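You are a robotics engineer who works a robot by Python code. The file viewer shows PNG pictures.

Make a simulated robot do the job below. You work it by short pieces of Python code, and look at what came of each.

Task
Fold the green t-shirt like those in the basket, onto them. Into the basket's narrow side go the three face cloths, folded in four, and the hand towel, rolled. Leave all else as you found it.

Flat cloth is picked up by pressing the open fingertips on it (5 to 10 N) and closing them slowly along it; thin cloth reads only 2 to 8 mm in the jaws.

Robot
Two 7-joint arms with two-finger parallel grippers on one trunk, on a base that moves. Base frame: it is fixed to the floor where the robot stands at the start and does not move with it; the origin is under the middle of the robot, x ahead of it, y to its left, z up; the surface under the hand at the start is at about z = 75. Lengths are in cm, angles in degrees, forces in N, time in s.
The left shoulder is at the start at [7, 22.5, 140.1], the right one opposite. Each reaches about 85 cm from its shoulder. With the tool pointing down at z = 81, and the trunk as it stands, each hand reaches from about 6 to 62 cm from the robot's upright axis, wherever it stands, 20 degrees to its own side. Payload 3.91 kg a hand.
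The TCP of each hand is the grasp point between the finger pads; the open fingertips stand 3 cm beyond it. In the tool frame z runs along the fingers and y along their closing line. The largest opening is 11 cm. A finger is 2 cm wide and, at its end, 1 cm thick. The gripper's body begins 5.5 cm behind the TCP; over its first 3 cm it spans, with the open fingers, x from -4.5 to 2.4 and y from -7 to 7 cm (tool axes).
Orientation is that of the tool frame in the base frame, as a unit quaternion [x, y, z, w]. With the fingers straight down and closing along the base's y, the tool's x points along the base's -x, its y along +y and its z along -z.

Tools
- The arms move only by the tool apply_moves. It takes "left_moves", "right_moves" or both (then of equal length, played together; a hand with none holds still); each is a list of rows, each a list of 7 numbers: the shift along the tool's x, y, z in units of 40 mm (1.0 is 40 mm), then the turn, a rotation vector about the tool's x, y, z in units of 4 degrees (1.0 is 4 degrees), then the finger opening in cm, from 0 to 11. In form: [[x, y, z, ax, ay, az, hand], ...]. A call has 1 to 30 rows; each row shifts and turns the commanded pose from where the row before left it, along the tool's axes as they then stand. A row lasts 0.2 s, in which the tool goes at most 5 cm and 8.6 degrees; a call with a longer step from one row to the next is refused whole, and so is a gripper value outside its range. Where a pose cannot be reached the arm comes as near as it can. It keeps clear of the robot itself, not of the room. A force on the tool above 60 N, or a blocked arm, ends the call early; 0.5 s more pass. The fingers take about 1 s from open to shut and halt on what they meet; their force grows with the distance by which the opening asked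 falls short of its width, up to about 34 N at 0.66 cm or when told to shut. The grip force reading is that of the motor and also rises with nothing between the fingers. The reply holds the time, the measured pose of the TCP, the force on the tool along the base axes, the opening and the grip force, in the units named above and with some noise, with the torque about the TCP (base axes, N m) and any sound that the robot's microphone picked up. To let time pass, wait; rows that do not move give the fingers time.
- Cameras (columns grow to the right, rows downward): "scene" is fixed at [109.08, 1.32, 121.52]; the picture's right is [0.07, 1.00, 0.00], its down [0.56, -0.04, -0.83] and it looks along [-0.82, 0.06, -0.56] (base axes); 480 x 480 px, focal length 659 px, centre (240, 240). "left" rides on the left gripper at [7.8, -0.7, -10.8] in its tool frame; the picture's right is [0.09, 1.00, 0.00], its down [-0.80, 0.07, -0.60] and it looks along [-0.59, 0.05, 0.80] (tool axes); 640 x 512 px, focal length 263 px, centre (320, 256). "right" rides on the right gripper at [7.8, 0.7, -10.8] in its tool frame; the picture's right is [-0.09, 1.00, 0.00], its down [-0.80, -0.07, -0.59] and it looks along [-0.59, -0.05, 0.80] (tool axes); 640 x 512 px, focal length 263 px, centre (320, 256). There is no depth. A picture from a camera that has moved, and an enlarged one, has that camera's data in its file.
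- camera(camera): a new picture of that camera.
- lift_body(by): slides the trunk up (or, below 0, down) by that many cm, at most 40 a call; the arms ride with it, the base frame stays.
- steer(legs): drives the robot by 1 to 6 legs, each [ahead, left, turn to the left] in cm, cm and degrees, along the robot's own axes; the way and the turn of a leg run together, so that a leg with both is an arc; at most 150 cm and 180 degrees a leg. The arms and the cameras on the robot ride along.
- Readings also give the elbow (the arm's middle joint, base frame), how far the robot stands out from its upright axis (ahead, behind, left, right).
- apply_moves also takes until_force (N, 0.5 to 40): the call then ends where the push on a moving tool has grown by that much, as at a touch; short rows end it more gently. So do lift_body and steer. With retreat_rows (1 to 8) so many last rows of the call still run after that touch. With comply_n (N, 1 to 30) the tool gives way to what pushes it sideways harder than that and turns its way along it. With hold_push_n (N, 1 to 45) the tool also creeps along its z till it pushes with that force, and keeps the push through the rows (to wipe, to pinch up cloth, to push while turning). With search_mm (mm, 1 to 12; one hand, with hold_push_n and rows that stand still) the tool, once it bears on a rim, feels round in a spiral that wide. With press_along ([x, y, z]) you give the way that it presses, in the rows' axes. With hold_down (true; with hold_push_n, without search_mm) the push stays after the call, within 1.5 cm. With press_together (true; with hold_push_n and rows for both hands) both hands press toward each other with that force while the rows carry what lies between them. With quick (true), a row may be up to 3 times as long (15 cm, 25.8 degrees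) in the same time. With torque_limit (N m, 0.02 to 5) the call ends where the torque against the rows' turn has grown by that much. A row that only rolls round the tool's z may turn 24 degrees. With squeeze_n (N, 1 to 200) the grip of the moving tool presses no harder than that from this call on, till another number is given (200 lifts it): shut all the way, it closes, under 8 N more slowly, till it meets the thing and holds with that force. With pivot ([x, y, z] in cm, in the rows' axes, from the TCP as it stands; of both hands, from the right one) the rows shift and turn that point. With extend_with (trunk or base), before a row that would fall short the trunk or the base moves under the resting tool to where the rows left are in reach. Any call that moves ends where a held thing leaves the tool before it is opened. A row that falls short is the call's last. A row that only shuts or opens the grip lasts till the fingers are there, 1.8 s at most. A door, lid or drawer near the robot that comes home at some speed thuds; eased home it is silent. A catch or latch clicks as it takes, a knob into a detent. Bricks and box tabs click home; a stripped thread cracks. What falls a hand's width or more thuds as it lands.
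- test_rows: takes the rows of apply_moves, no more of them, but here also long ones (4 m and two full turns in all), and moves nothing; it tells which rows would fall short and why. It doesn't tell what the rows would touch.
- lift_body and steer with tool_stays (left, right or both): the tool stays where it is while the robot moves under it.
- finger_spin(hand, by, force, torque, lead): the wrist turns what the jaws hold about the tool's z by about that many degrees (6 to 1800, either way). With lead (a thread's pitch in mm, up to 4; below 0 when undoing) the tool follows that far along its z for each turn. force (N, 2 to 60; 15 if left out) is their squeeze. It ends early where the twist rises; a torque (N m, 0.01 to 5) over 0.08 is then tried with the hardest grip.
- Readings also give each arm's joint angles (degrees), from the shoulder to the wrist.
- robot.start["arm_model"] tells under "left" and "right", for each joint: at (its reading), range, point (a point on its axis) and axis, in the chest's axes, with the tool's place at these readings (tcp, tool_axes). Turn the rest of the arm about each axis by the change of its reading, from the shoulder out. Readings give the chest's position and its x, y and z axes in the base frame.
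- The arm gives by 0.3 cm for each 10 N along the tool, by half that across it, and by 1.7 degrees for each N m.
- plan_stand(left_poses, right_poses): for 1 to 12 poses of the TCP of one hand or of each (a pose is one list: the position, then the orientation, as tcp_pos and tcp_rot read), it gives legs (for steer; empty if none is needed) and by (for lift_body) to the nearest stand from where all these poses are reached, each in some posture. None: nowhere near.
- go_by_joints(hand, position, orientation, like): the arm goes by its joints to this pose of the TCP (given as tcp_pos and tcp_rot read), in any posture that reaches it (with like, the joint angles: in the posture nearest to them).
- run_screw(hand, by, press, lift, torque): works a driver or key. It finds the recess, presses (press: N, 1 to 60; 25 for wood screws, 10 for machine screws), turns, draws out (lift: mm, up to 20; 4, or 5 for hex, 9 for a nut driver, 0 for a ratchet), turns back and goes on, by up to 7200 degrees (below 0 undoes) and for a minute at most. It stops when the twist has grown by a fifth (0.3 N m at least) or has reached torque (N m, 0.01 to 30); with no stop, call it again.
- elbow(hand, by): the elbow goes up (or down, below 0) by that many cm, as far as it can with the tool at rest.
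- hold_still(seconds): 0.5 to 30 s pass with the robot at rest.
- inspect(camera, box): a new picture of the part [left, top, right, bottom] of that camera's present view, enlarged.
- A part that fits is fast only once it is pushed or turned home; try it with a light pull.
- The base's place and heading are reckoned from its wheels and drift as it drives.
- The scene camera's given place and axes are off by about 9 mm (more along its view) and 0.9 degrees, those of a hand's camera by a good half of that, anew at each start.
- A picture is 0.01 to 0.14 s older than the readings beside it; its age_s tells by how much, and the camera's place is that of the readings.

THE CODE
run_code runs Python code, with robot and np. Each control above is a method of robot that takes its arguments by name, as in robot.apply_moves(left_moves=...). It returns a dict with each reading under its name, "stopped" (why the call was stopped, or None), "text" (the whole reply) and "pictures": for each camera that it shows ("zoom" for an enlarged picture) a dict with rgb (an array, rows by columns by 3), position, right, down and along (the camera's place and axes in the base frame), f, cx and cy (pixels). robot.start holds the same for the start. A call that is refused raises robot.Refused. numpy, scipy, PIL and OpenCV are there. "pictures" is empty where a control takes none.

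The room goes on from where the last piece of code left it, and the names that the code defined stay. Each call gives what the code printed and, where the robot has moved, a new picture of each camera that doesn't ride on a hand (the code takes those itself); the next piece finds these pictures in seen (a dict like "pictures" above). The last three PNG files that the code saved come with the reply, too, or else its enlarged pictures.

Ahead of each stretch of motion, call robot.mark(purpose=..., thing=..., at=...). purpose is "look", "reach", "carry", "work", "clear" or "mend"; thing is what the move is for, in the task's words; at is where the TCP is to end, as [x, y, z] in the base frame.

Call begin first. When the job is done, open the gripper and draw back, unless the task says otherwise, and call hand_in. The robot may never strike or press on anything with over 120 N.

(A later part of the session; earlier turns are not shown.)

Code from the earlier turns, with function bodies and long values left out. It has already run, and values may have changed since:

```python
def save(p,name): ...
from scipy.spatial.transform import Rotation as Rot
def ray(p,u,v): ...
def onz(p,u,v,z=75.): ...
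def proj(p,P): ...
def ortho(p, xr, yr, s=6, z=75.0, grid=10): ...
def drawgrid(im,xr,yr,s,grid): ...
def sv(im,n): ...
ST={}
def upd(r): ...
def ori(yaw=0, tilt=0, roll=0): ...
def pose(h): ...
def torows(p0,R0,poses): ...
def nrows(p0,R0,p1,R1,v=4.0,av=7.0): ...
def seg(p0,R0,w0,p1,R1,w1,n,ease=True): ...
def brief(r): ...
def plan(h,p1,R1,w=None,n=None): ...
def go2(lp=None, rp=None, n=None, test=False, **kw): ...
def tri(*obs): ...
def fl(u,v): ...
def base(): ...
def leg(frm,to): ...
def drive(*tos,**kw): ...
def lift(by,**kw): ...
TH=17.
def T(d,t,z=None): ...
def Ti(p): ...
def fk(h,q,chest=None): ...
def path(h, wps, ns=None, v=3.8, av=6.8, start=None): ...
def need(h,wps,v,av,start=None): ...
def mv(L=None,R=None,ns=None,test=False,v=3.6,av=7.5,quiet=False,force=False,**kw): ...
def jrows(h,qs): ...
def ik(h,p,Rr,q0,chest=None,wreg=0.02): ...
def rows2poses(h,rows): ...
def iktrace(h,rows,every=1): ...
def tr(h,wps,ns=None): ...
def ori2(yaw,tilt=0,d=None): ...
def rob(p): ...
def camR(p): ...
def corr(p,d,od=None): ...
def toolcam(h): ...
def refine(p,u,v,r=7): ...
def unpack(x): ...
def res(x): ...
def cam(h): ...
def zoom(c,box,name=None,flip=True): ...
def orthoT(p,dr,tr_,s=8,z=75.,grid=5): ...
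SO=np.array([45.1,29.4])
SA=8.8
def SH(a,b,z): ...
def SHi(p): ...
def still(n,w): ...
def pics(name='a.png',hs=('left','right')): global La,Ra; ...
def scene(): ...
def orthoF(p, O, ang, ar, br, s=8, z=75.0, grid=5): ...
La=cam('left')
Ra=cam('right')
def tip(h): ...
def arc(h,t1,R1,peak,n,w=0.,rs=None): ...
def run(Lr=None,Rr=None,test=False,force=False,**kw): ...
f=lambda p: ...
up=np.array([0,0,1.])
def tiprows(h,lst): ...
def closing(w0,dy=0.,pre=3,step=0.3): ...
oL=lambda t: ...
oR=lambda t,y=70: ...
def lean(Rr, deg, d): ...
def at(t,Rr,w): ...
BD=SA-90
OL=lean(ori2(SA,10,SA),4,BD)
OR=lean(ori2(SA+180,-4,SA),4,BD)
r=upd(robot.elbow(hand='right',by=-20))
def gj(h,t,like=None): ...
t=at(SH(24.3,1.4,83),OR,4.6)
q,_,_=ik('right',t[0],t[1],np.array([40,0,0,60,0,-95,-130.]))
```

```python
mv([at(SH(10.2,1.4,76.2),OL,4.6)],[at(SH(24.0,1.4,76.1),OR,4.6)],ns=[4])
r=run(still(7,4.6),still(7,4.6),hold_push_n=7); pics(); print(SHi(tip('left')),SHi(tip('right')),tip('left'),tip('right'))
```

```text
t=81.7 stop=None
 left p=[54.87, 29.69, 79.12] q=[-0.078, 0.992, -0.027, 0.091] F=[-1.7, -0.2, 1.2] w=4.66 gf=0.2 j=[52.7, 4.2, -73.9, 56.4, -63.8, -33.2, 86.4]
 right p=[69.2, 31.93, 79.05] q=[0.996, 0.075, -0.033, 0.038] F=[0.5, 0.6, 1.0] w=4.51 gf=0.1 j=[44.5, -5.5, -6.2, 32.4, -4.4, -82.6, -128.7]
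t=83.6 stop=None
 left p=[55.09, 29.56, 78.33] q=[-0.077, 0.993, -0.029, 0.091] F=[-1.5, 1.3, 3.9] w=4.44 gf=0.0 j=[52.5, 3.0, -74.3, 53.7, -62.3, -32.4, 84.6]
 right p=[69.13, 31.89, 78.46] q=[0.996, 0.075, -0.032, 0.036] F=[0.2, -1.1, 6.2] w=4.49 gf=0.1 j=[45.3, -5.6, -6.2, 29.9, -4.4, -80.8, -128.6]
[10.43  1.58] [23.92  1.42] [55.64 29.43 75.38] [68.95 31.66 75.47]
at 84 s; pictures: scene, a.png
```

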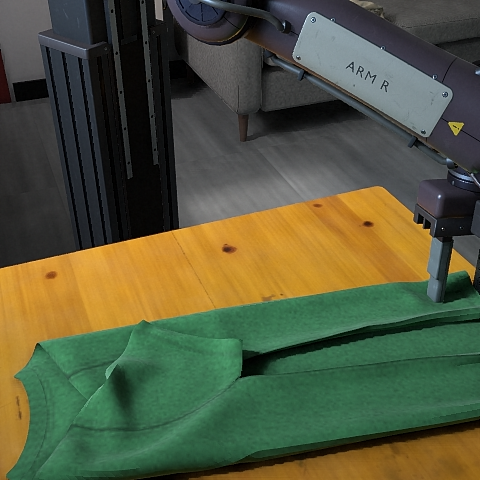

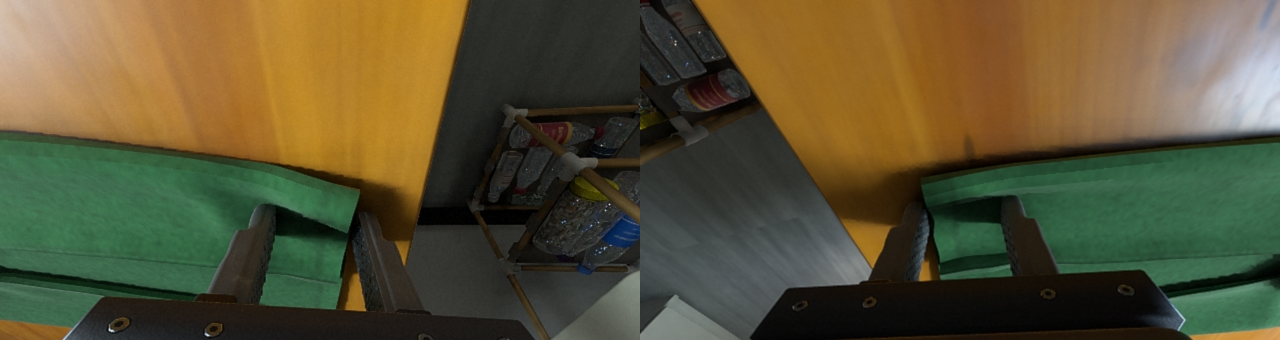

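```python
robot.mark(purpose='work',thing='green t-shirt',at=list(SH(10.2,3.3,78.3)))
r=run(closing(4.6,-1.9,pre=2),closing(4.6,1.9,pre=2),hold_push_n=8)
zl=zoom('left',[240,140,400,268]); zr=zoom('right',[240,130,400,258]); sv(np.hstack([zl['rgb'],zr['rgb']]),'a.png')
print(SHi(tip('left')),SHi(tip('right')))
```

```text
t=87.4 stop=None
 left p=[55.47, 27.91, 78.42] q=[-0.078, 0.992, -0.027, 0.092] F=[-2.3, 2.5, 7.2] w=0.69 gf=13.3 j=[51.8, 1.7, -74.4, 54.4, -62.2, -34.2, 86.1]
 right p=[69.34, 30.05, 78.37] q=[0.996, 0.078, -0.031, 0.035] F=[1.4, 1.9, 7.4] w=0.66 gf=14.8 j=[39.7, -3.9, -5.6, 39.0, -6.2, -84.0, -128.6]
[10.56  3.26] [23.85  3.26]
at 87 s; pictures: scene, a.png
```

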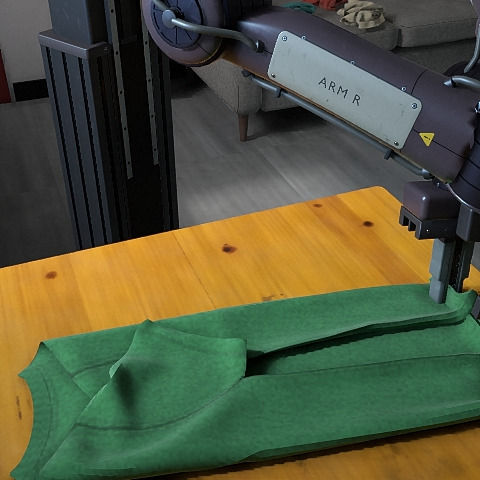

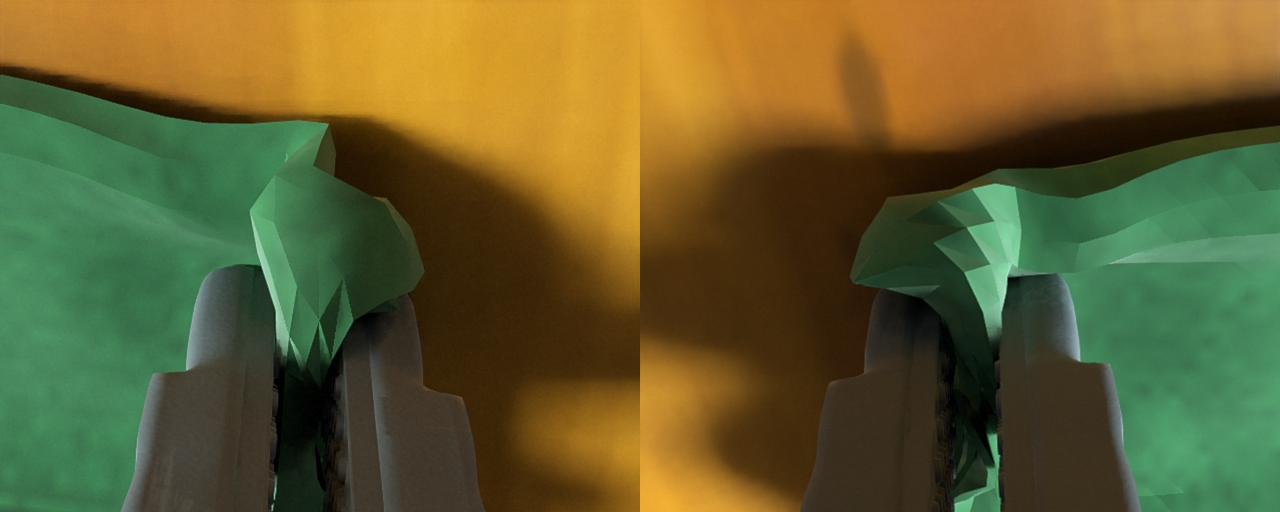

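```python
oL=lambda t:lean(ori2(SA,10,SA),t,BD); oR=lambda t:lean(ori2(SA+180,-4,SA),t,BD)
pr=[(3.6,76.5,4),(4.0,78.2,3),(4.8,80.6,1),(6,83.2,-1),(7.5,85.8,-3),(9.3,88,-5),(11,89.3,-7),(12,89.7,-8)]
a=tiprows('left',[(SH(10.5,b,z),oL(t),0.) for b,z,t in pr]); b_=tiprows('right',[(SH(23.9,b,z),oR(t),0.) for b,z,t in pr])
robot.mark(purpose='work',thing='green t-shirt',at=list(SH(10.5,43.8,81)))
run(a,b_)
bv=np.array([np.sin(np.radians(SA)),-np.cos(np.radians(SA)),0])
b0=base(); drive([*(b0[:2]+bv[:2]*24),b0[2]])
pics(); Sa=scene(); print(SHi(tip('left')),SHi(tip('right')))
sv(np.hstack([orthoF(La,SO,SA,(0,35),(-56,-15),14,75.7),orthoF(Ra,SO,SA,(0,35),(-56,-15),14,75.7)]),'b.png')
```

```text
t=90.1 stop=None
 left p=[56.88, 18.52, 92.21] q=[-0.069, 0.992, 0.073, 0.077] F=[-1.1, 0.4, -0.7] w=0.64 gf=11.2 j=[74.7, -11.7, -91.0, 68.9, -84.1, -26.9, 130.0]
 right p=[70.88, 20.64, 92.24] q=[0.994, 0.077, -0.043, -0.064] F=[1.9, 0.9, 1.4] w=0.64 gf=13.6 j=[22.7, -8.6, 15.6, 88.8, -14.8, -109.6, -138.8]
t=92.7 stop=None
 left p=[60.92, -5.44, 92.19] q=[-0.07, 0.992, 0.076, 0.078] F=[-0.9, 1.2, -1.0] w=0.64 gf=11.6 j=[74.8, -12.0, -91.1, 68.7, -84.2, -27.2, 130.1]
 right p=[74.9, -3.29, 92.27] q=[0.994, 0.078, -0.043, -0.065] F=[1.3, 1.6, 0.7] w=0.64 gf=14.2 j=[22.7, -8.7, 15.6, 88.8, -14.8, -109.6, -138.8]
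 base [20.81, -28.26, 47.7] out [63.0, 26.0, 29.0, 33.0]
[10.8  36.44] [24.22 36.46]
at 93 s; pictures: scene, a.png, b.png
```

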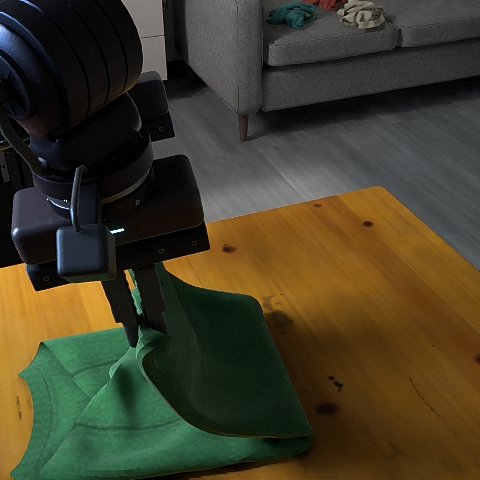

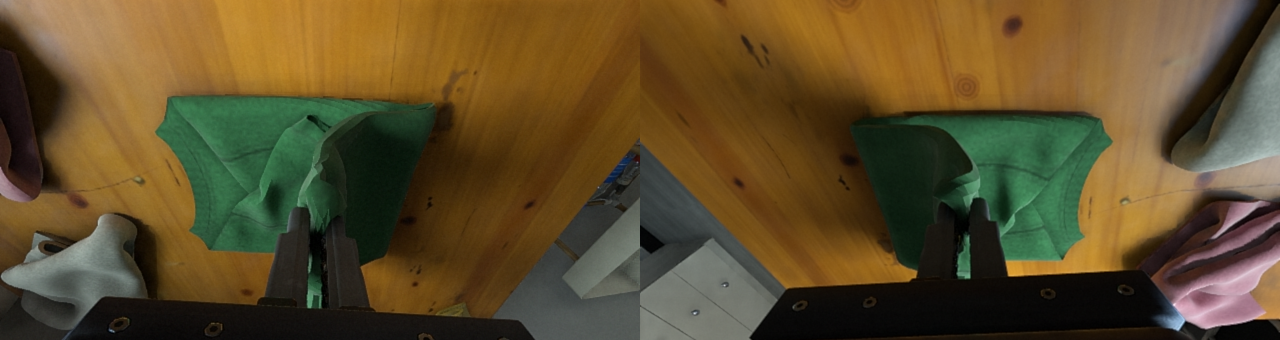

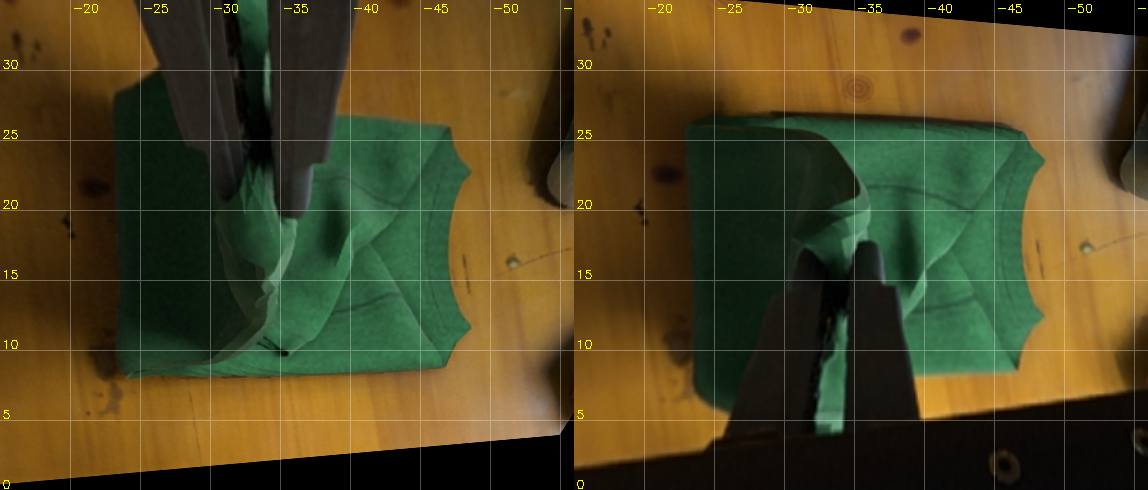

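```python
pr=[(37.5,88.6,-10),(39.2,87,-13),(40.8,84.8,-16),(42,82.4,-19),(42.9,80.2,-22),(43.3,78.7,-24),(43.4,77.9,-25)]
a=tiprows('left',[(SH(10.7,b,z),oL(t),0.) for b,z,t in pr]); b_=tiprows('right',[(SH(24.1,b,z),oR(t),0.) for b,z,t in pr])
run(a,b_)
pics(); Sa=scene(); print(SHi(tip('left')),SHi(tip('right')))
sv(np.hstack([orthoF(La,SO,SA,(0,35),(-56,-15),14,76.5),orthoF(Ra,SO,SA,(0,35),(-56,-15),14,76.5)]),'b.png')
```

```text
left hand would fall short: row 2, 3, 4, 5, 6, 7 (row 2: the arm would meet the robot's body; short by 1.1 cm and 1.0 degrees; no clear posture reaches the last pose from here; it does with the base 0.0 cm ahead and -10.0 to the left; it does with the tool turned by [-30.0, -2.0, -5.0] degrees about the base axes; with extend_with the robot looks for a place from which the rows are in reach)
right hand would fall short: row 2 (row 2: the arm would meet the robot's body; short by 1.4 cm and 2.0 degrees; another posture of the arm reaches the last pose; with extend_with the robot looks for a place from which the rows are in reach)
Traceback (most recent call last):
  File "code43", line 4, in <module>
    run(a,b_)
    ~~~^^^^^^
  File "code24", line 18, in run
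    if 'short' in t and not force: print(t); raise Exception('not in reach')
                                             ^^^^^^^^^^^^^^^^^^^^^^^^^^^^^^^
Exception: not in reach
at 93 s; pictures: scene
```

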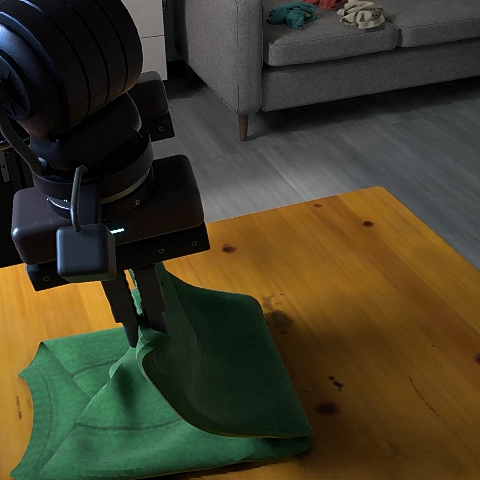

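```python
done=False
for tl,fl_ in((-20,25),(-15,22),(-12,25),(-8,20),(-4,20),(0,15)):
    n=len(pr)
    a=tiprows('left',[(SH(10.7,b,z),lean(ori2(SA,10+(fl_-10)*min(1,(i+1)/4),SA),-8+(tl+8)*(i+1)/n,BD),0.) for i,(b,z,t) in enumerate(pr)])
    t=robot.test_rows(left_moves=a,right_moves=b_)['text']; print(tl,fl_,t[:200])
    if 'short' not in t: done=True; break
if done:
    run(a,b_)
    pics(); Sa=scene(); print(SHi(tip('left')),SHi(tip('right')))
    sv(np.hstack([orthoF(La,SO,SA,(0,35),(-56,-15),14,76.5),orthoF(Ra,SO,SA,(0,35),(-56,-15),14,76.5)]),'b.png')
```

```text
-20 25 left hand would fall short: row 3, 4, 5, 6, 7 (row 3: the arm would meet the other arm; short by 0.4 cm and 1.0 degrees; no clear posture reaches the last pose from here; it does with the base -7.1 cm
-15 22 left hand would fall short: row 4, 5, 6, 7 (row 4: the arm would meet the other arm; short by 1.4 cm and 2.0 degrees; no clear posture reaches the last pose from here; it does with the base -7.1 cm ah
-12 25 left hand would fall short: row 4, 5, 6, 7 (row 4: the arm would meet the other arm; short by 1.0 cm and 1.0 degrees; the last pose is in reach with the trunk moved by 5.0 cm; with extend_with the rob
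-8 20 left hand would fall short: row 4, 5 (row 4: the arm would meet the other arm; short by 0.7 cm and 1.0 degrees; the last pose is in reach with the trunk moved by 5.0 cm; with extend_with the robot loo
-4 20 right hand would fall short: row 4, 5, 6, 7 (row 4: the arm would meet the robot's body; short by 2.7 cm and 3.0 degrees; another posture of the arm reaches the last pose; with extend_with the robot l
0 15 right hand would fall short: row 4, 5, 6, 7 (row 4: the arm would meet the robot's body; short by 2.7 cm and 3.0 degrees; another posture of the arm reaches the last pose; with extend_with the robot l
at 93 s; pictures: scene
```

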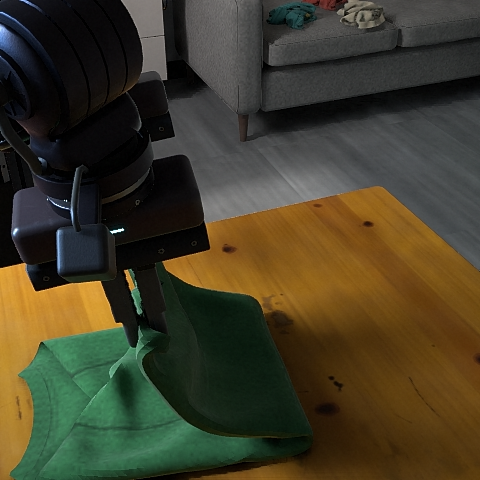

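```python
b0=base(); drive([*(b0[:2]+bv[:2]*11),b0[2]-3],tool_stays='both'); print(SHi(tip('left')),SHi(tip('right')))
done=False
for tl,fl_,trr in((-25,15,-25),(-20,20,-25),(-15,20,-20),(-10,20,-15),(-8,15,-10)):
    n=len(pr)
    a=tiprows('left',[(SH(10.7,b,z),lean(ori2(SA,10+(fl_-10)*min(1,(i+1)/4),SA),-8+(tl+8)*(i+1)/n,BD),0.) for i,(b,z,t) in enumerate(pr)])
    b_=tiprows('right',[(SH(24.1,b,z),oR(-8+(trr+8)*(i+1)/n),0.) for i,(b,z,t) in enumerate(pr)])
    t=robot.test_rows(left_moves=a,right_moves=b_)['text']; print(tl,fl_,t[:200])
    if 'short' not in t: done=True; break
if done:
    run(a,b_)
pics(); Sa=scene(); print(SHi(tip('left')),SHi(tip('right')))
sv(np.hstack([orthoF(La,SO,SA,(0,35),(-56,-15),14,76.5),orthoF(Ra,SO,SA,(0,35),(-56,-15),14,76.5)]),'b.png')
```

```text
t=95.7 stop=None
 left p=[61.0, -5.69, 92.21] q=[-0.07, 0.992, 0.075, 0.076] F=[-0.2, -0.3, 0.3] w=0.64 gf=11.5 j=[75.7, 6.5, -88.7, 75.6, -81.9, -25.7, 120.8]
 right p=[75.0, -3.6, 92.29] q=[0.994, 0.075, -0.042, -0.065] F=[2.5, 1.0, -0.5] w=0.64 gf=14.6 j=[36.8, -10.9, 3.4, 65.2, -12.0, -100.3, -128.9]
 base [22.05, -39.15, 44.6] out [71.0, 26.0, 30.0, 29.0]
[10.83 36.7 ] [24.28 36.78]
-25 15 every row is in reach
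t=98.5 stop=None
 left p=[61.76, -13.21, 80.49] q=[-0.046, 0.967, 0.226, 0.11] F=[-0.1, 0.8, -0.1] w=0.62 gf=11.2 j=[64.5, -13.8, -107.0, 58.5, -71.8, -44.8, 126.1]
 right p=[75.97, -11.15, 80.6] q=[0.972, 0.083, -0.051, -0.213] F=[3.3, 0.3, -0.4] w=0.62 gf=13.1 j=[24.1, -5.0, 22.4, 63.8, -54.7, -75.3, -110.6]
[10.72 43.42] [24.09 43.53]
at 99 s; pictures: scene, a.png, b.png
```

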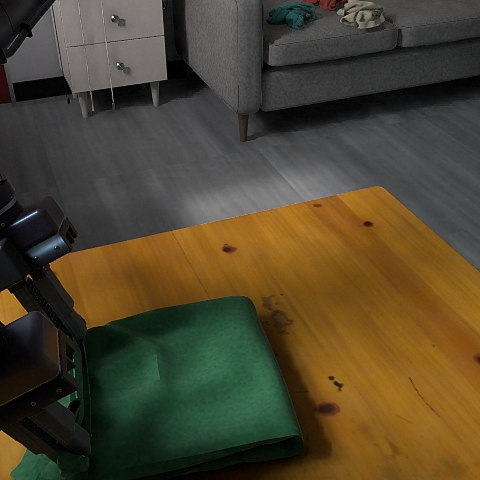

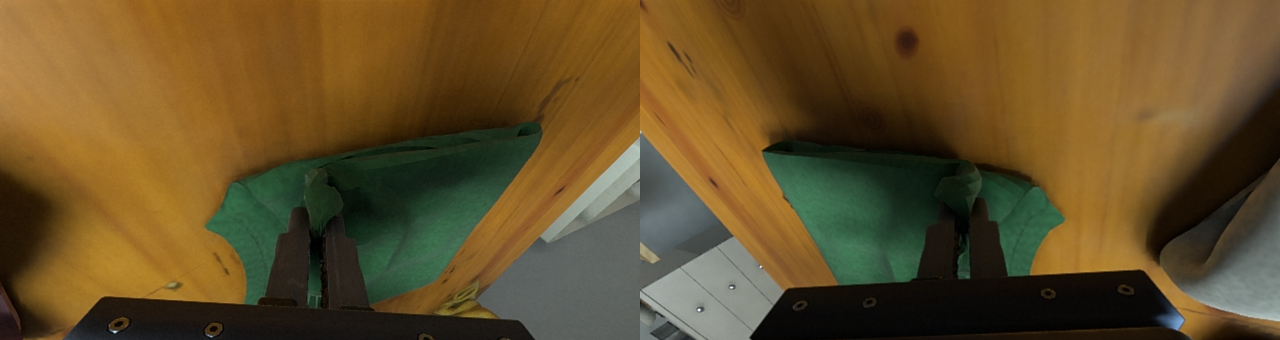

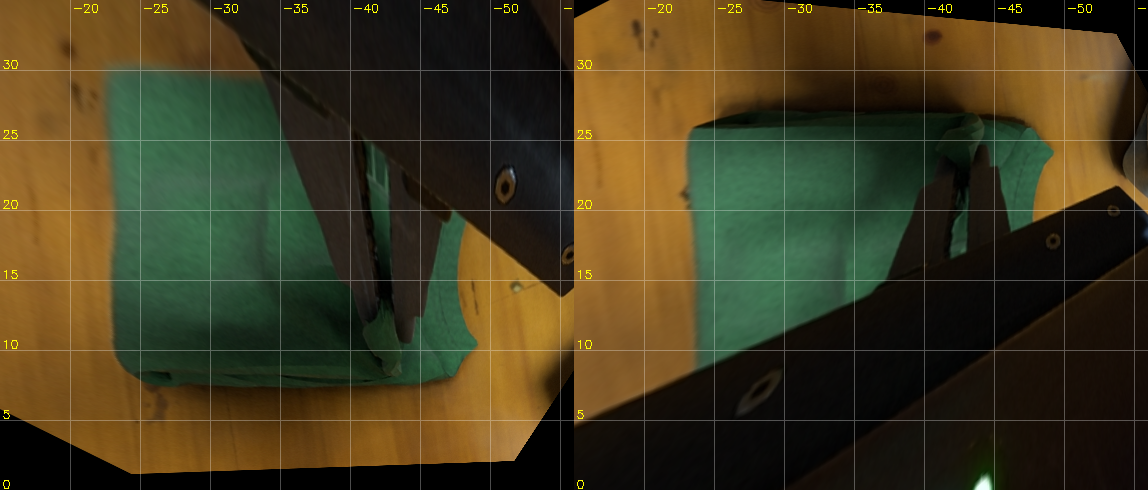

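```python
tl_,tr_=tip('left'),tip('right')
prof=[(.7,.1,0,-24),(.7,.6,2.6,-23),(.7,.6,2.6,-22),(.7,.6,2.6,-21),(1.9,.6,2.6,-17),(3.1,.6,2.6,-13),(4.3,.7,2.6,-9),(5.3,1.4,2.6,-5),(5.8,3.3,2.6,-2),(5.0,6,2.6,0),(3,8,2.6,0)]
a=tiprows('left',[(tl_+bv*d+up*z,lean(ori2(SA,15,SA),t,BD),w) for d,z,w,t in prof])
b_=tiprows('right',[(tr_+bv*d+up*z,oR(t),w) for d,z,w,t in prof])
robot.mark(purpose='clear',thing='green t-shirt',at=list(tr_+bv*3+up*11))
run(a,b_); pics()
sv(np.hstack([orthoF(La,SO,SA,(0,35),(-56,-15),14,76.5),orthoF(Ra,SO,SA,(0,35),(-56,-15),14,76.5)]),'b.png')
```

```text
t=102.2 stop=None
 left p=[62.0, -14.99, 88.86] q=[-0.075, 0.988, 0.007, 0.131] F=[-1.4, 2.1, -1.2] w=2.62 gf=0.0 j=[70.7, 3.6, -92.4, 81.1, -70.1, -27.8, 125.9]
 right p=[76.23, -12.84, 88.92] q=[0.997, 0.076, -0.034, 0.003] F=[2.3, -1.4, 1.3] w=2.6 gf=0.0 j=[31.4, -9.2, 16.8, 69.9, -51.7, -108.7, -103.3]
at 102 s; pictures: scene, a.png, b.png
```

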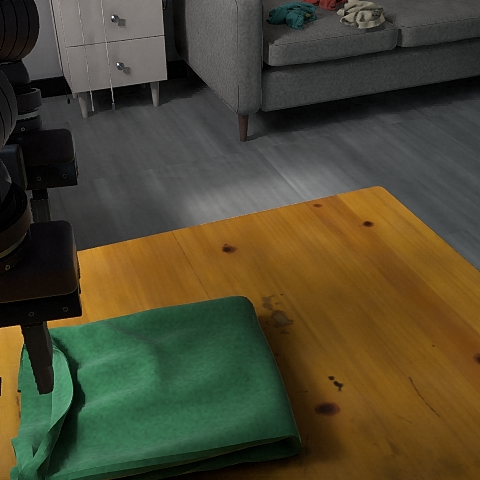

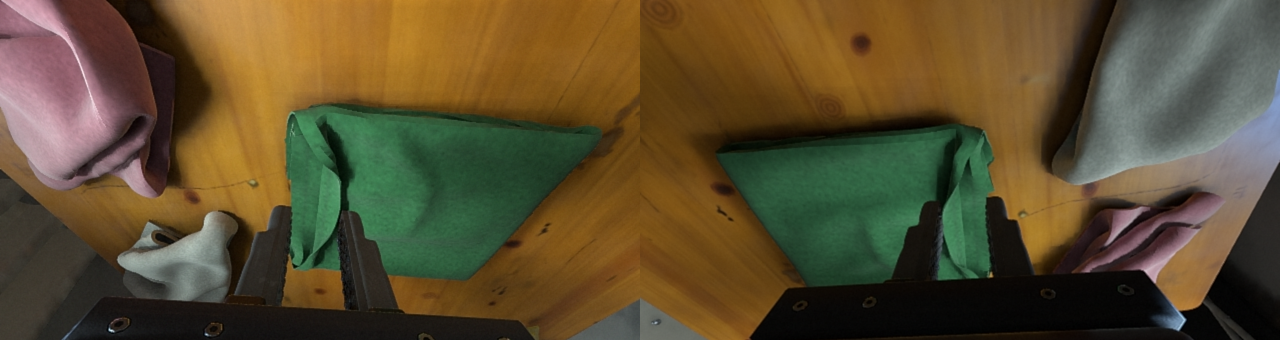

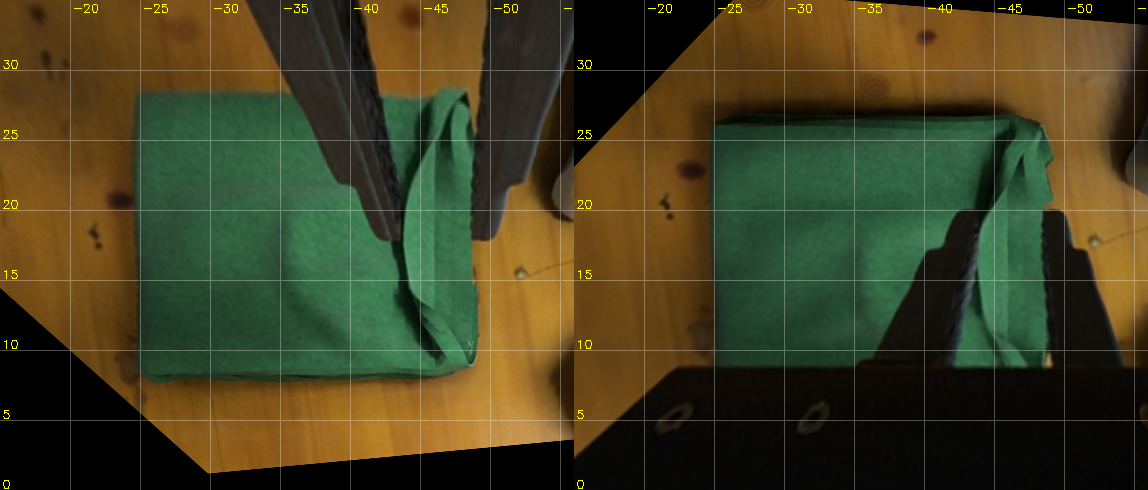

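```python
import time
robot.mark(purpose='reach',thing='green t-shirt',at=list(SH(11,27,78.6)))
b0=base(); drive([*(b0[:2]-bv[:2]*19),b0[2]])
pics(); print(SHi(tip('left')),SHi(tip('right')))
sv(np.hstack([orthoF(La,SO,SA,(0,35),(-52,-15),14,76.3),orthoF(Ra,SO,SA,(0,35),(-52,-15),14,76.3)]),'b.png')
```

```text
t=104.3 stop=None
 left p=[58.9, 4.4, 88.82] q=[-0.079, 0.988, 0.008, 0.131] F=[-1.2, -0.2, 0.4] w=2.62 gf=0.1 j=[70.7, 3.6, -92.4, 81.0, -70.1, -27.9, 125.9]
 right p=[73.12, 6.68, 88.9] q=[0.996, 0.08, -0.034, 0.003] F=[0.4, -0.2, 0.4] w=2.6 gf=0.2 j=[31.3, -9.2, 16.8, 69.9, -51.8, -108.6, -103.3]
 base [19.7, -20.03, 44.8] out [66.0, 26.0, 29.0, 30.0]
[10.59 26.83] [24.01 26.74]
at 104 s; pictures: scene, a.png, b.png
```

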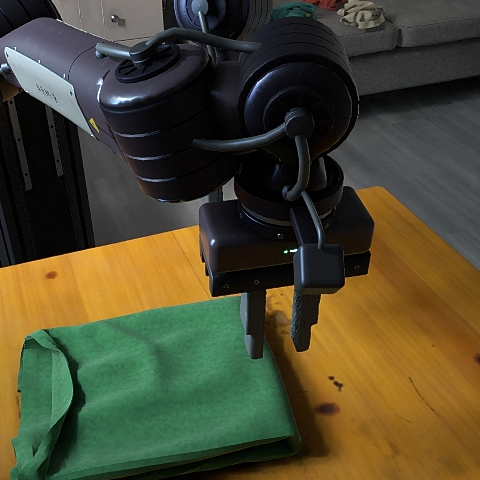

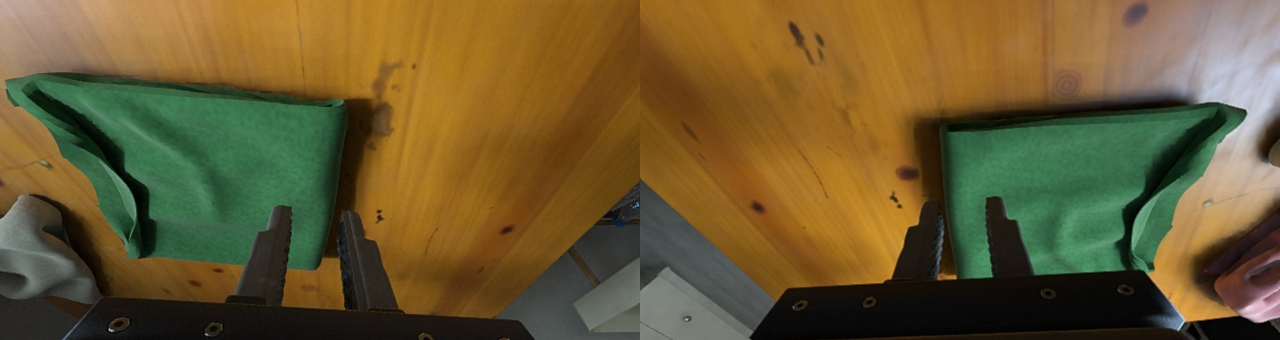

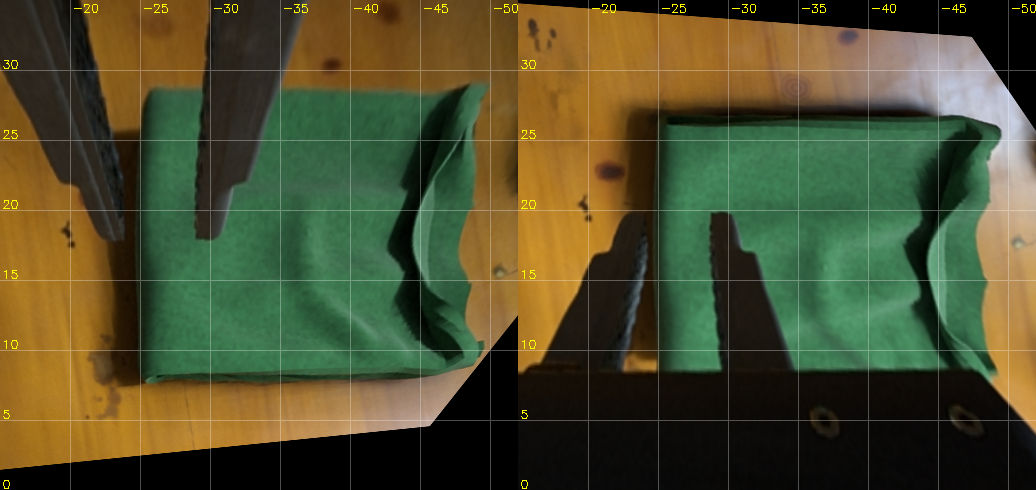

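```python
OL=lean(ori2(SA,12,SA),7,BD); OR=lean(ori2(SA+180,-3,SA),7,BD)
mv([at(SH(10.7,27.0,76.5),OL,5.6)],[at(SH(23.8,27.0,76.4),OR,5.6)],ns=[6])
r=run(still(7,5.6),still(7,5.6),hold_push_n=7); pics(); print(SHi(tip('left')),SHi(tip('right')),tip('left'),tip('right'))
```

```text
t=106.7 stop=None
 left p=[59.2, 4.58, 79.39] q=[-0.083, 0.989, -0.053, 0.109] F=[-1.1, 1.2, -0.5] w=5.57 gf=0.0 j=[61.8, 2.1, -95.8, 66.0, -56.6, -21.3, 110.7]
 right p=[72.84, 6.73, 79.39] q=[0.995, 0.076, -0.022, 0.062] F=[-0.3, 0.3, 0.9] w=5.56 gf=0.1 j=[33.5, 1.5, -3.4, 50.8, -44.8, -90.7, -97.3]
t=108.6 stop=None
 left p=[59.32, 4.53, 78.57] q=[-0.083, 0.989, -0.054, 0.11] F=[-2.6, 1.2, 4.4] w=5.57 gf=0.1 j=[61.0, 1.3, -96.2, 64.0, -55.4, -20.9, 109.4]
 right p=[72.83, 6.68, 78.56] q=[0.995, 0.076, -0.021, 0.063] F=[-0.7, 1.3, 3.9] w=5.54 gf=0.0 j=[34.0, 2.2, -5.1, 48.8, -43.8, -88.7, -97.5]
[10.88 27.12] [23.77 27.06] [60.    4.26 75.66] [72.73  6.29 75.59]
at 109 s; pictures: scene, a.png
```

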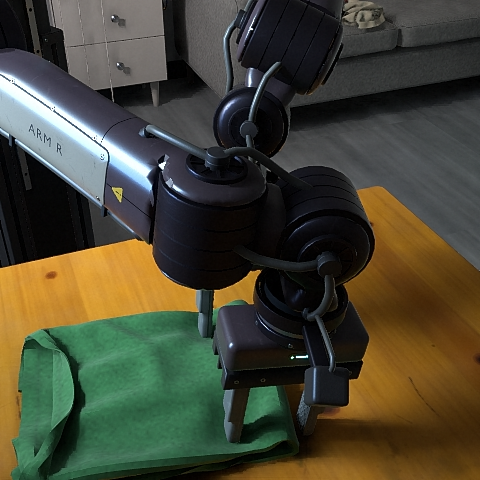

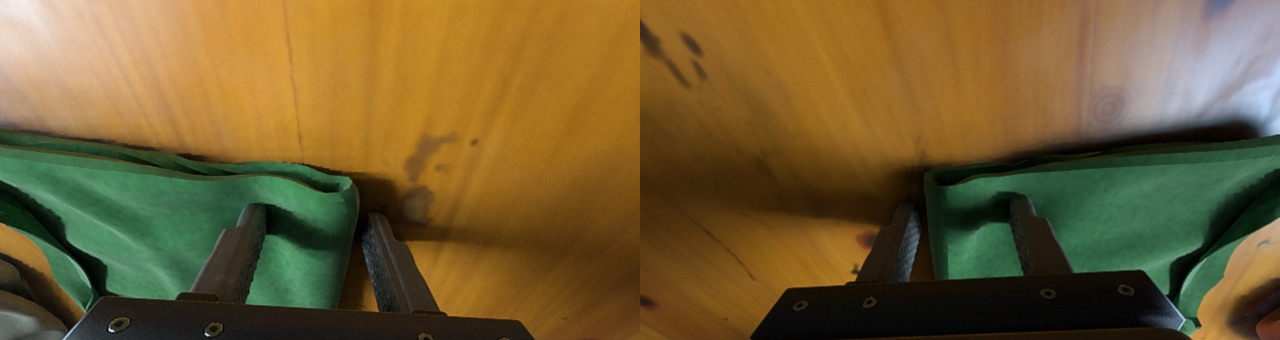

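```python
r=run(closing(5.6,-2.1,pre=2),closing(5.6,2.1,pre=2),hold_push_n=8)
zl=zoom('left',[240,140,400,268]); zr=zoom('right',[240,130,400,258]); sv(np.hstack([zl['rgb'],zr['rgb']]),'a.png')
print(SHi(tip('left')),SHi(tip('right')),tip('left'),tip('right'))
```

```text
t=113.2 stop=None
 left p=[59.82, 2.61, 78.77] q=[-0.085, 0.989, -0.053, 0.112] F=[-0.1, 5.7, 7.5] w=0.84 gf=29.4 j=[60.3, -0.9, -95.7, 63.4, -55.7, -22.6, 110.6]
 right p=[73.09, 4.69, 78.9] q=[0.995, 0.075, -0.019, 0.061] F=[-0.2, 2.3, 7.7] w=0.85 gf=28.9 j=[30.6, 2.8, -1.6, 54.1, -47.3, -91.0, -96.8]
[11.09 29.09] [23.74 29.06] [60.51  2.35 75.86] [73.    4.32 75.92]
at 113 s; pictures: scene, a.png
```

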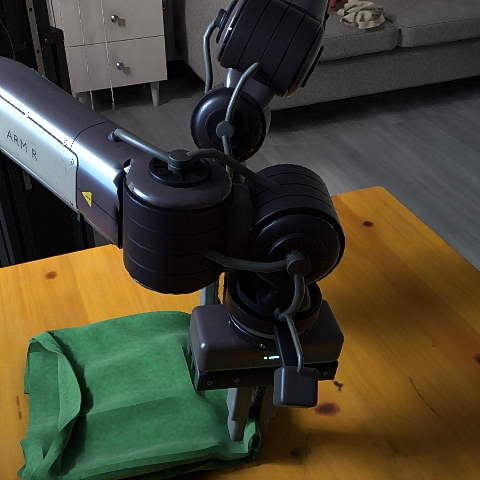

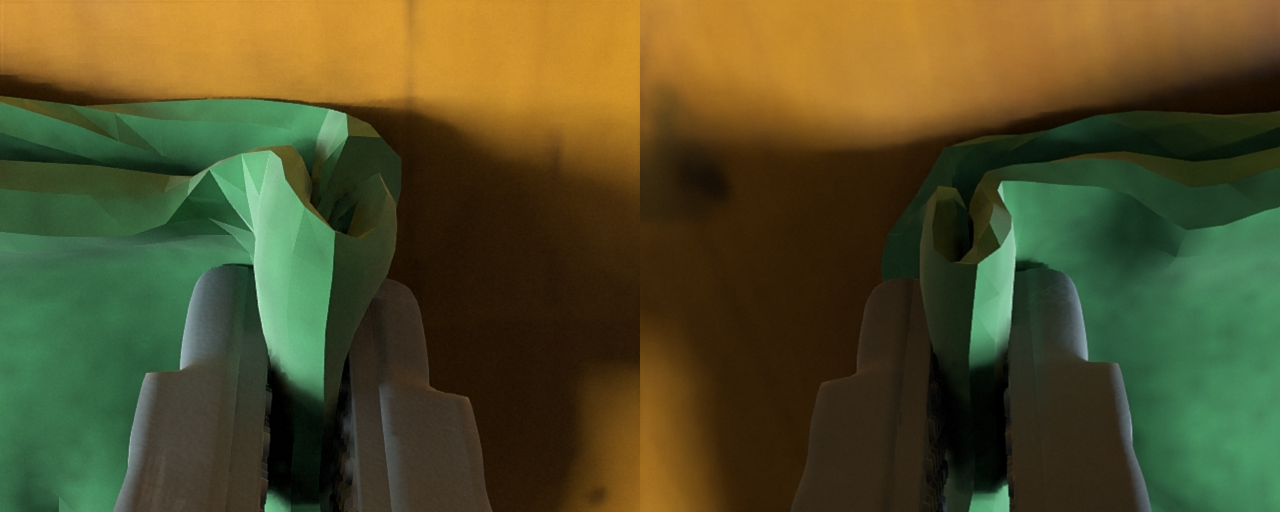

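```python
robot.mark(purpose='carry',thing='green t-shirt',at=list(T(49,82,73)))
lift(16); pics()
print(tip('left'),tip('right'),ST['trunk travel left (down, up)'])
```

```text
t=115.7 stop=None
 left p=[59.84, 2.45, 94.31] q=[-0.084, 0.989, -0.054, 0.11] F=[-1.9, 0.4, -1.3] w=0.8 gf=27.4 j=[59.9, -1.2, -96.2, 62.9, -55.3, -22.6, 110.4]
 right p=[73.24, 4.48, 94.53] q=[0.995, 0.075, -0.021, 0.063] F=[-0.1, 0.9, -2.8] w=0.83 gf=27.9 j=[30.2, 2.9, -1.7, 54.2, -46.5, -90.8, -97.5]
 chest [20.19, -19.89, 144.15] [28.9, 17.0, 129.0] [53.4, -20.5, 119.3]
[60.52  2.19 91.4 ] [73.14  4.09 91.56] [-93.6, 0.4]
at 116 s; pictures: scene, a.png
```

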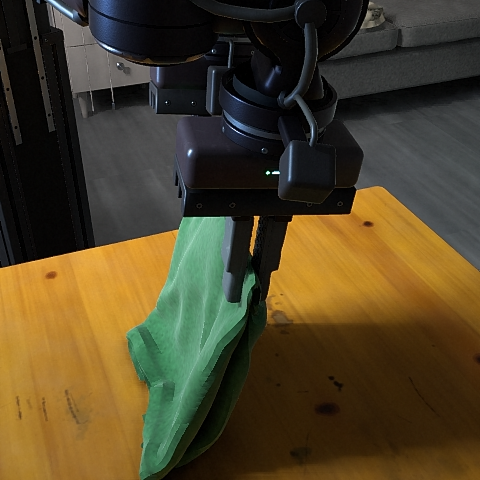

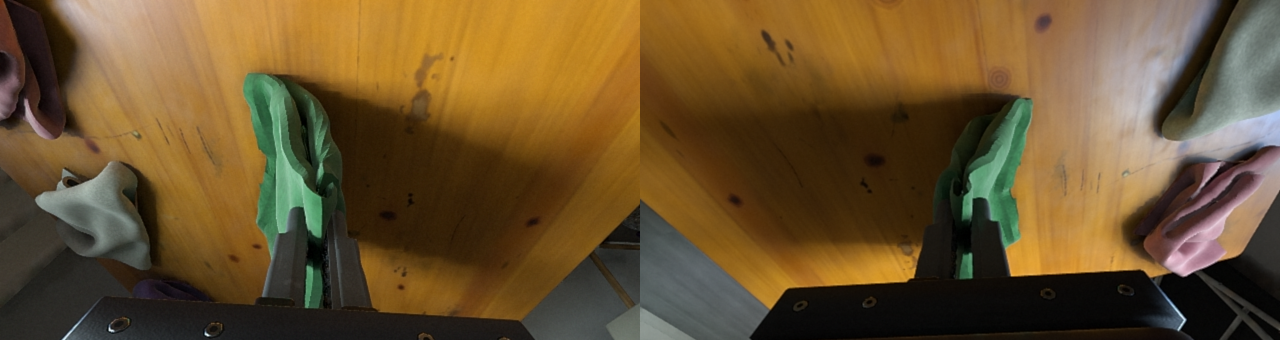

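```python
def dirv(a): return np.array([np.cos(np.radians(a)),np.sin(np.radians(a)),0])
def pair(c,phi,half,tilt=0,lin=(8,8),w=0.):
    c=np.array(c,float); l=dirv(phi+90)
    a=lean(lean(ori(phi-90),lin[0],phi-90),tilt,phi); b=lean(lean(ori(phi+90),lin[1],phi+90),tilt,phi)
    return at(c+l*half,a,w),at(c-l*half,b,w)
def mvp(lst,**kw): return mv([p[0] for p in lst],[p[1] for p in lst],**kw)
def RB(X,Y,z):
    b=base(); return np.array([b[0],b[1],z])+dirv(b[2])*X+dirv(b[2]+90)*Y
c0=(tip('left')+tip('right'))/2; hd=base()[2]
W=[pair([*(c0[:2]+[-2,2]),98.5],88,6.35,0,(11,4)),pair(RB(50,0,101),hd,6.35,10,(8,8))]
if mvp(W,test=True,av=6): mvp(W,av=6)
pics(); print(ST['left_elbow'],ST['right_elbow'])
```

```text
[3, 8] every row is in reach
t=119.6 stop=None
 left p=[49.97, 19.79, 104.12] q=[0.391, 0.914, 0.053, 0.096] F=[1.0, -1.8, -0.2] w=0.77 gf=27.2 j=[79.2, 29.4, -101.9, 92.6, -61.1, -15.2, 58.9]
 right p=[59.43, 10.03, 104.08] q=[0.92, -0.375, -0.031, -0.107] F=[0.4, 2.1, -1.1] w=0.78 gf=26.7 j=[5.8, -6.9, -15.5, 98.8, 0.4, -94.2, -75.6]
[18.4, 28.6, 138.6] [41.0, -24.9, 114.7]
at 120 s; pictures: scene, a.png
```

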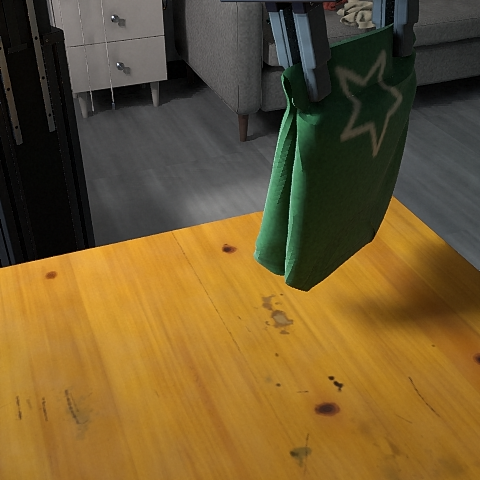

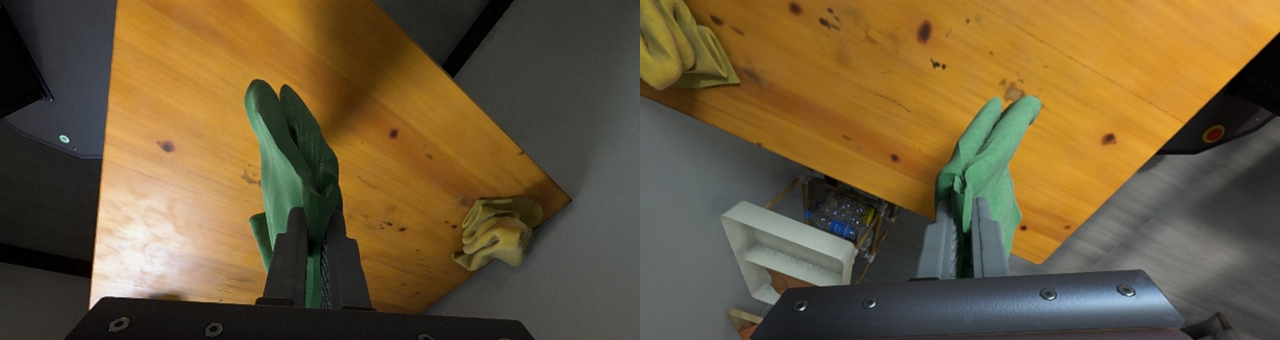

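```python
print(Ti(base()))
drive([*T(-24,30),TH],[*T(12,81.5),TH])
La=cam('left');Ra=cam('right'); sv(np.hstack([La['rgb'],Ra['rgb']]),'a.png')
sv(np.hstack([orthoT(La,(35,85),(45,105),10,z=69.5),orthoT(Ra,(35,85),(45,105),10,z=69.5)]),'b.png')
```

```text
[-22.83 -24.91]
t=127.0 stop=None
 left p=[67.69, 115.4, 104.15] q=[0.601, 0.792, 0.029, 0.106] F=[-0.4, 1.4, -1.0] w=0.77 gf=27.3 j=[79.1, 29.4, -101.9, 92.7, -61.1, -15.3, 59.0]
 right p=[71.45, 102.28, 104.1] q=[0.801, -0.588, -0.004, -0.113] F=[1.7, 0.4, 1.7] w=0.78 gf=26.5 j=[5.7, -6.9, -15.4, 98.9, 0.3, -94.2, -75.6]
 base [21.9, 94.58, 16.8] out [54.0, 26.0, 43.0, 29.0]
at 128 s; pictures: scene, a.png, b.png
```

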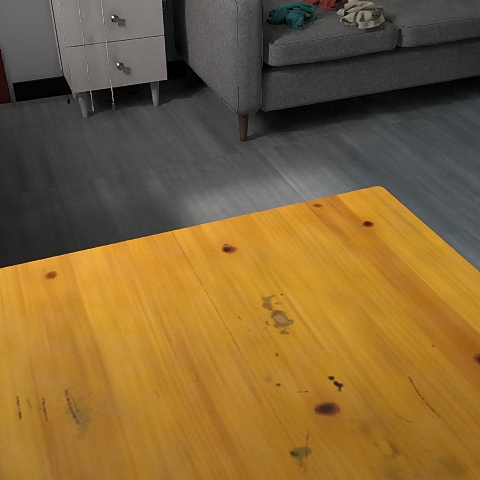

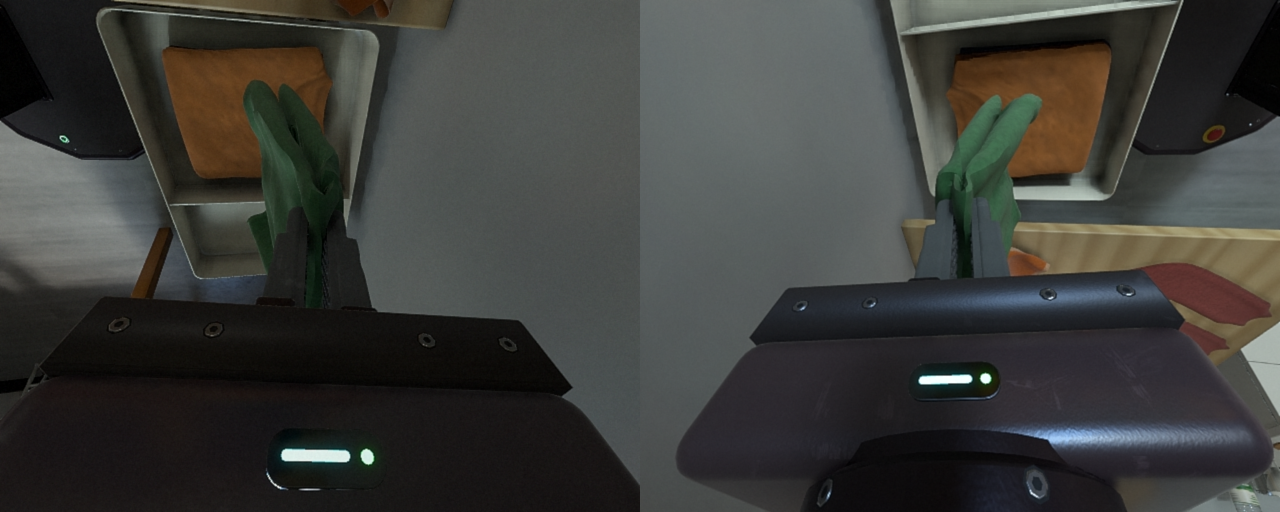

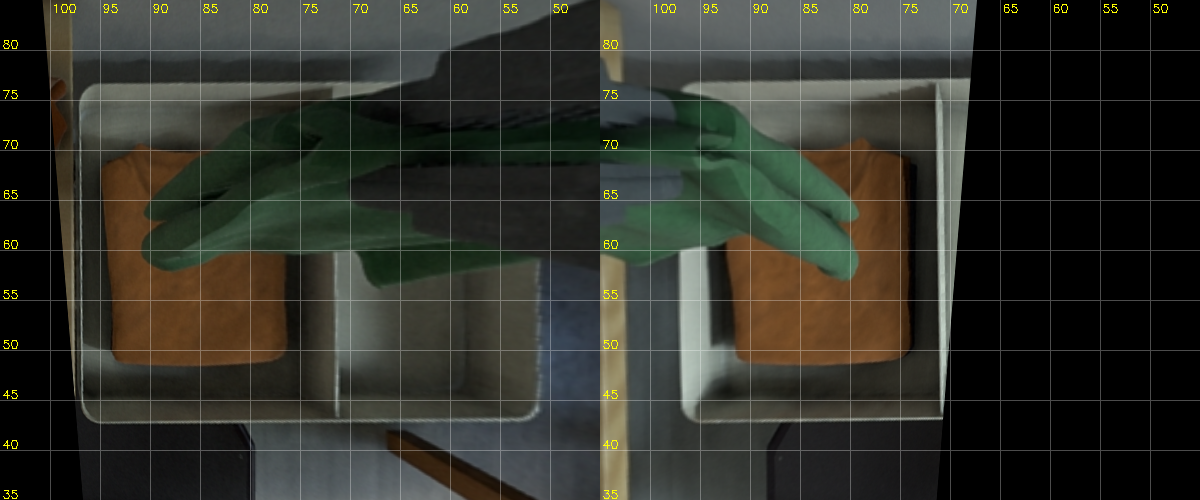

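```python
for n,a,b in(('nl',(163,49),(448,173)),('nr',(198,177),(469,45)),('div near',(169,205),(540,4)),('rim nl',(99,13),(470,196)),('rim fl',(378,35),(292,198))):
    X,e=tri((La,*a),(Ra,*b)); print(n,X[2].round(1),Ti(X),e)
sv(np.hstack([orthoT(La,(40,80),(62,102),14,z=66),orthoT(Ra,(40,80),(62,102),14,z=66)]),'b.png')
print(Ti(tip('left')),Ti(tip('right')),tip('left')[2],Ti(base()))
zl=zoom('left',[140,20,380,212]); zr=zoom('right',[270,20,510,212]); sv(np.hstack([zl['rgb'],zr['rgb']]),'a.png')
```

```text
nl 66.5 [47.71 93.11] [5.2, 3.6]
nr 66.1 [48.64 74.8 ] [1.2, 1.7]
div near 69.3 [43.2 71.1] [0.0, 0.1]
rim nl 68.9 [43.1  96.31] [1.6, 0.9]
rim fl 70.4 [76.06 96.76] [0.9, 0.6]
[63.18 90.16] [62.96 77.34] 101.2224227468712 [12.8  84.04]
at 128 s; pictures: b.png, a.png
```

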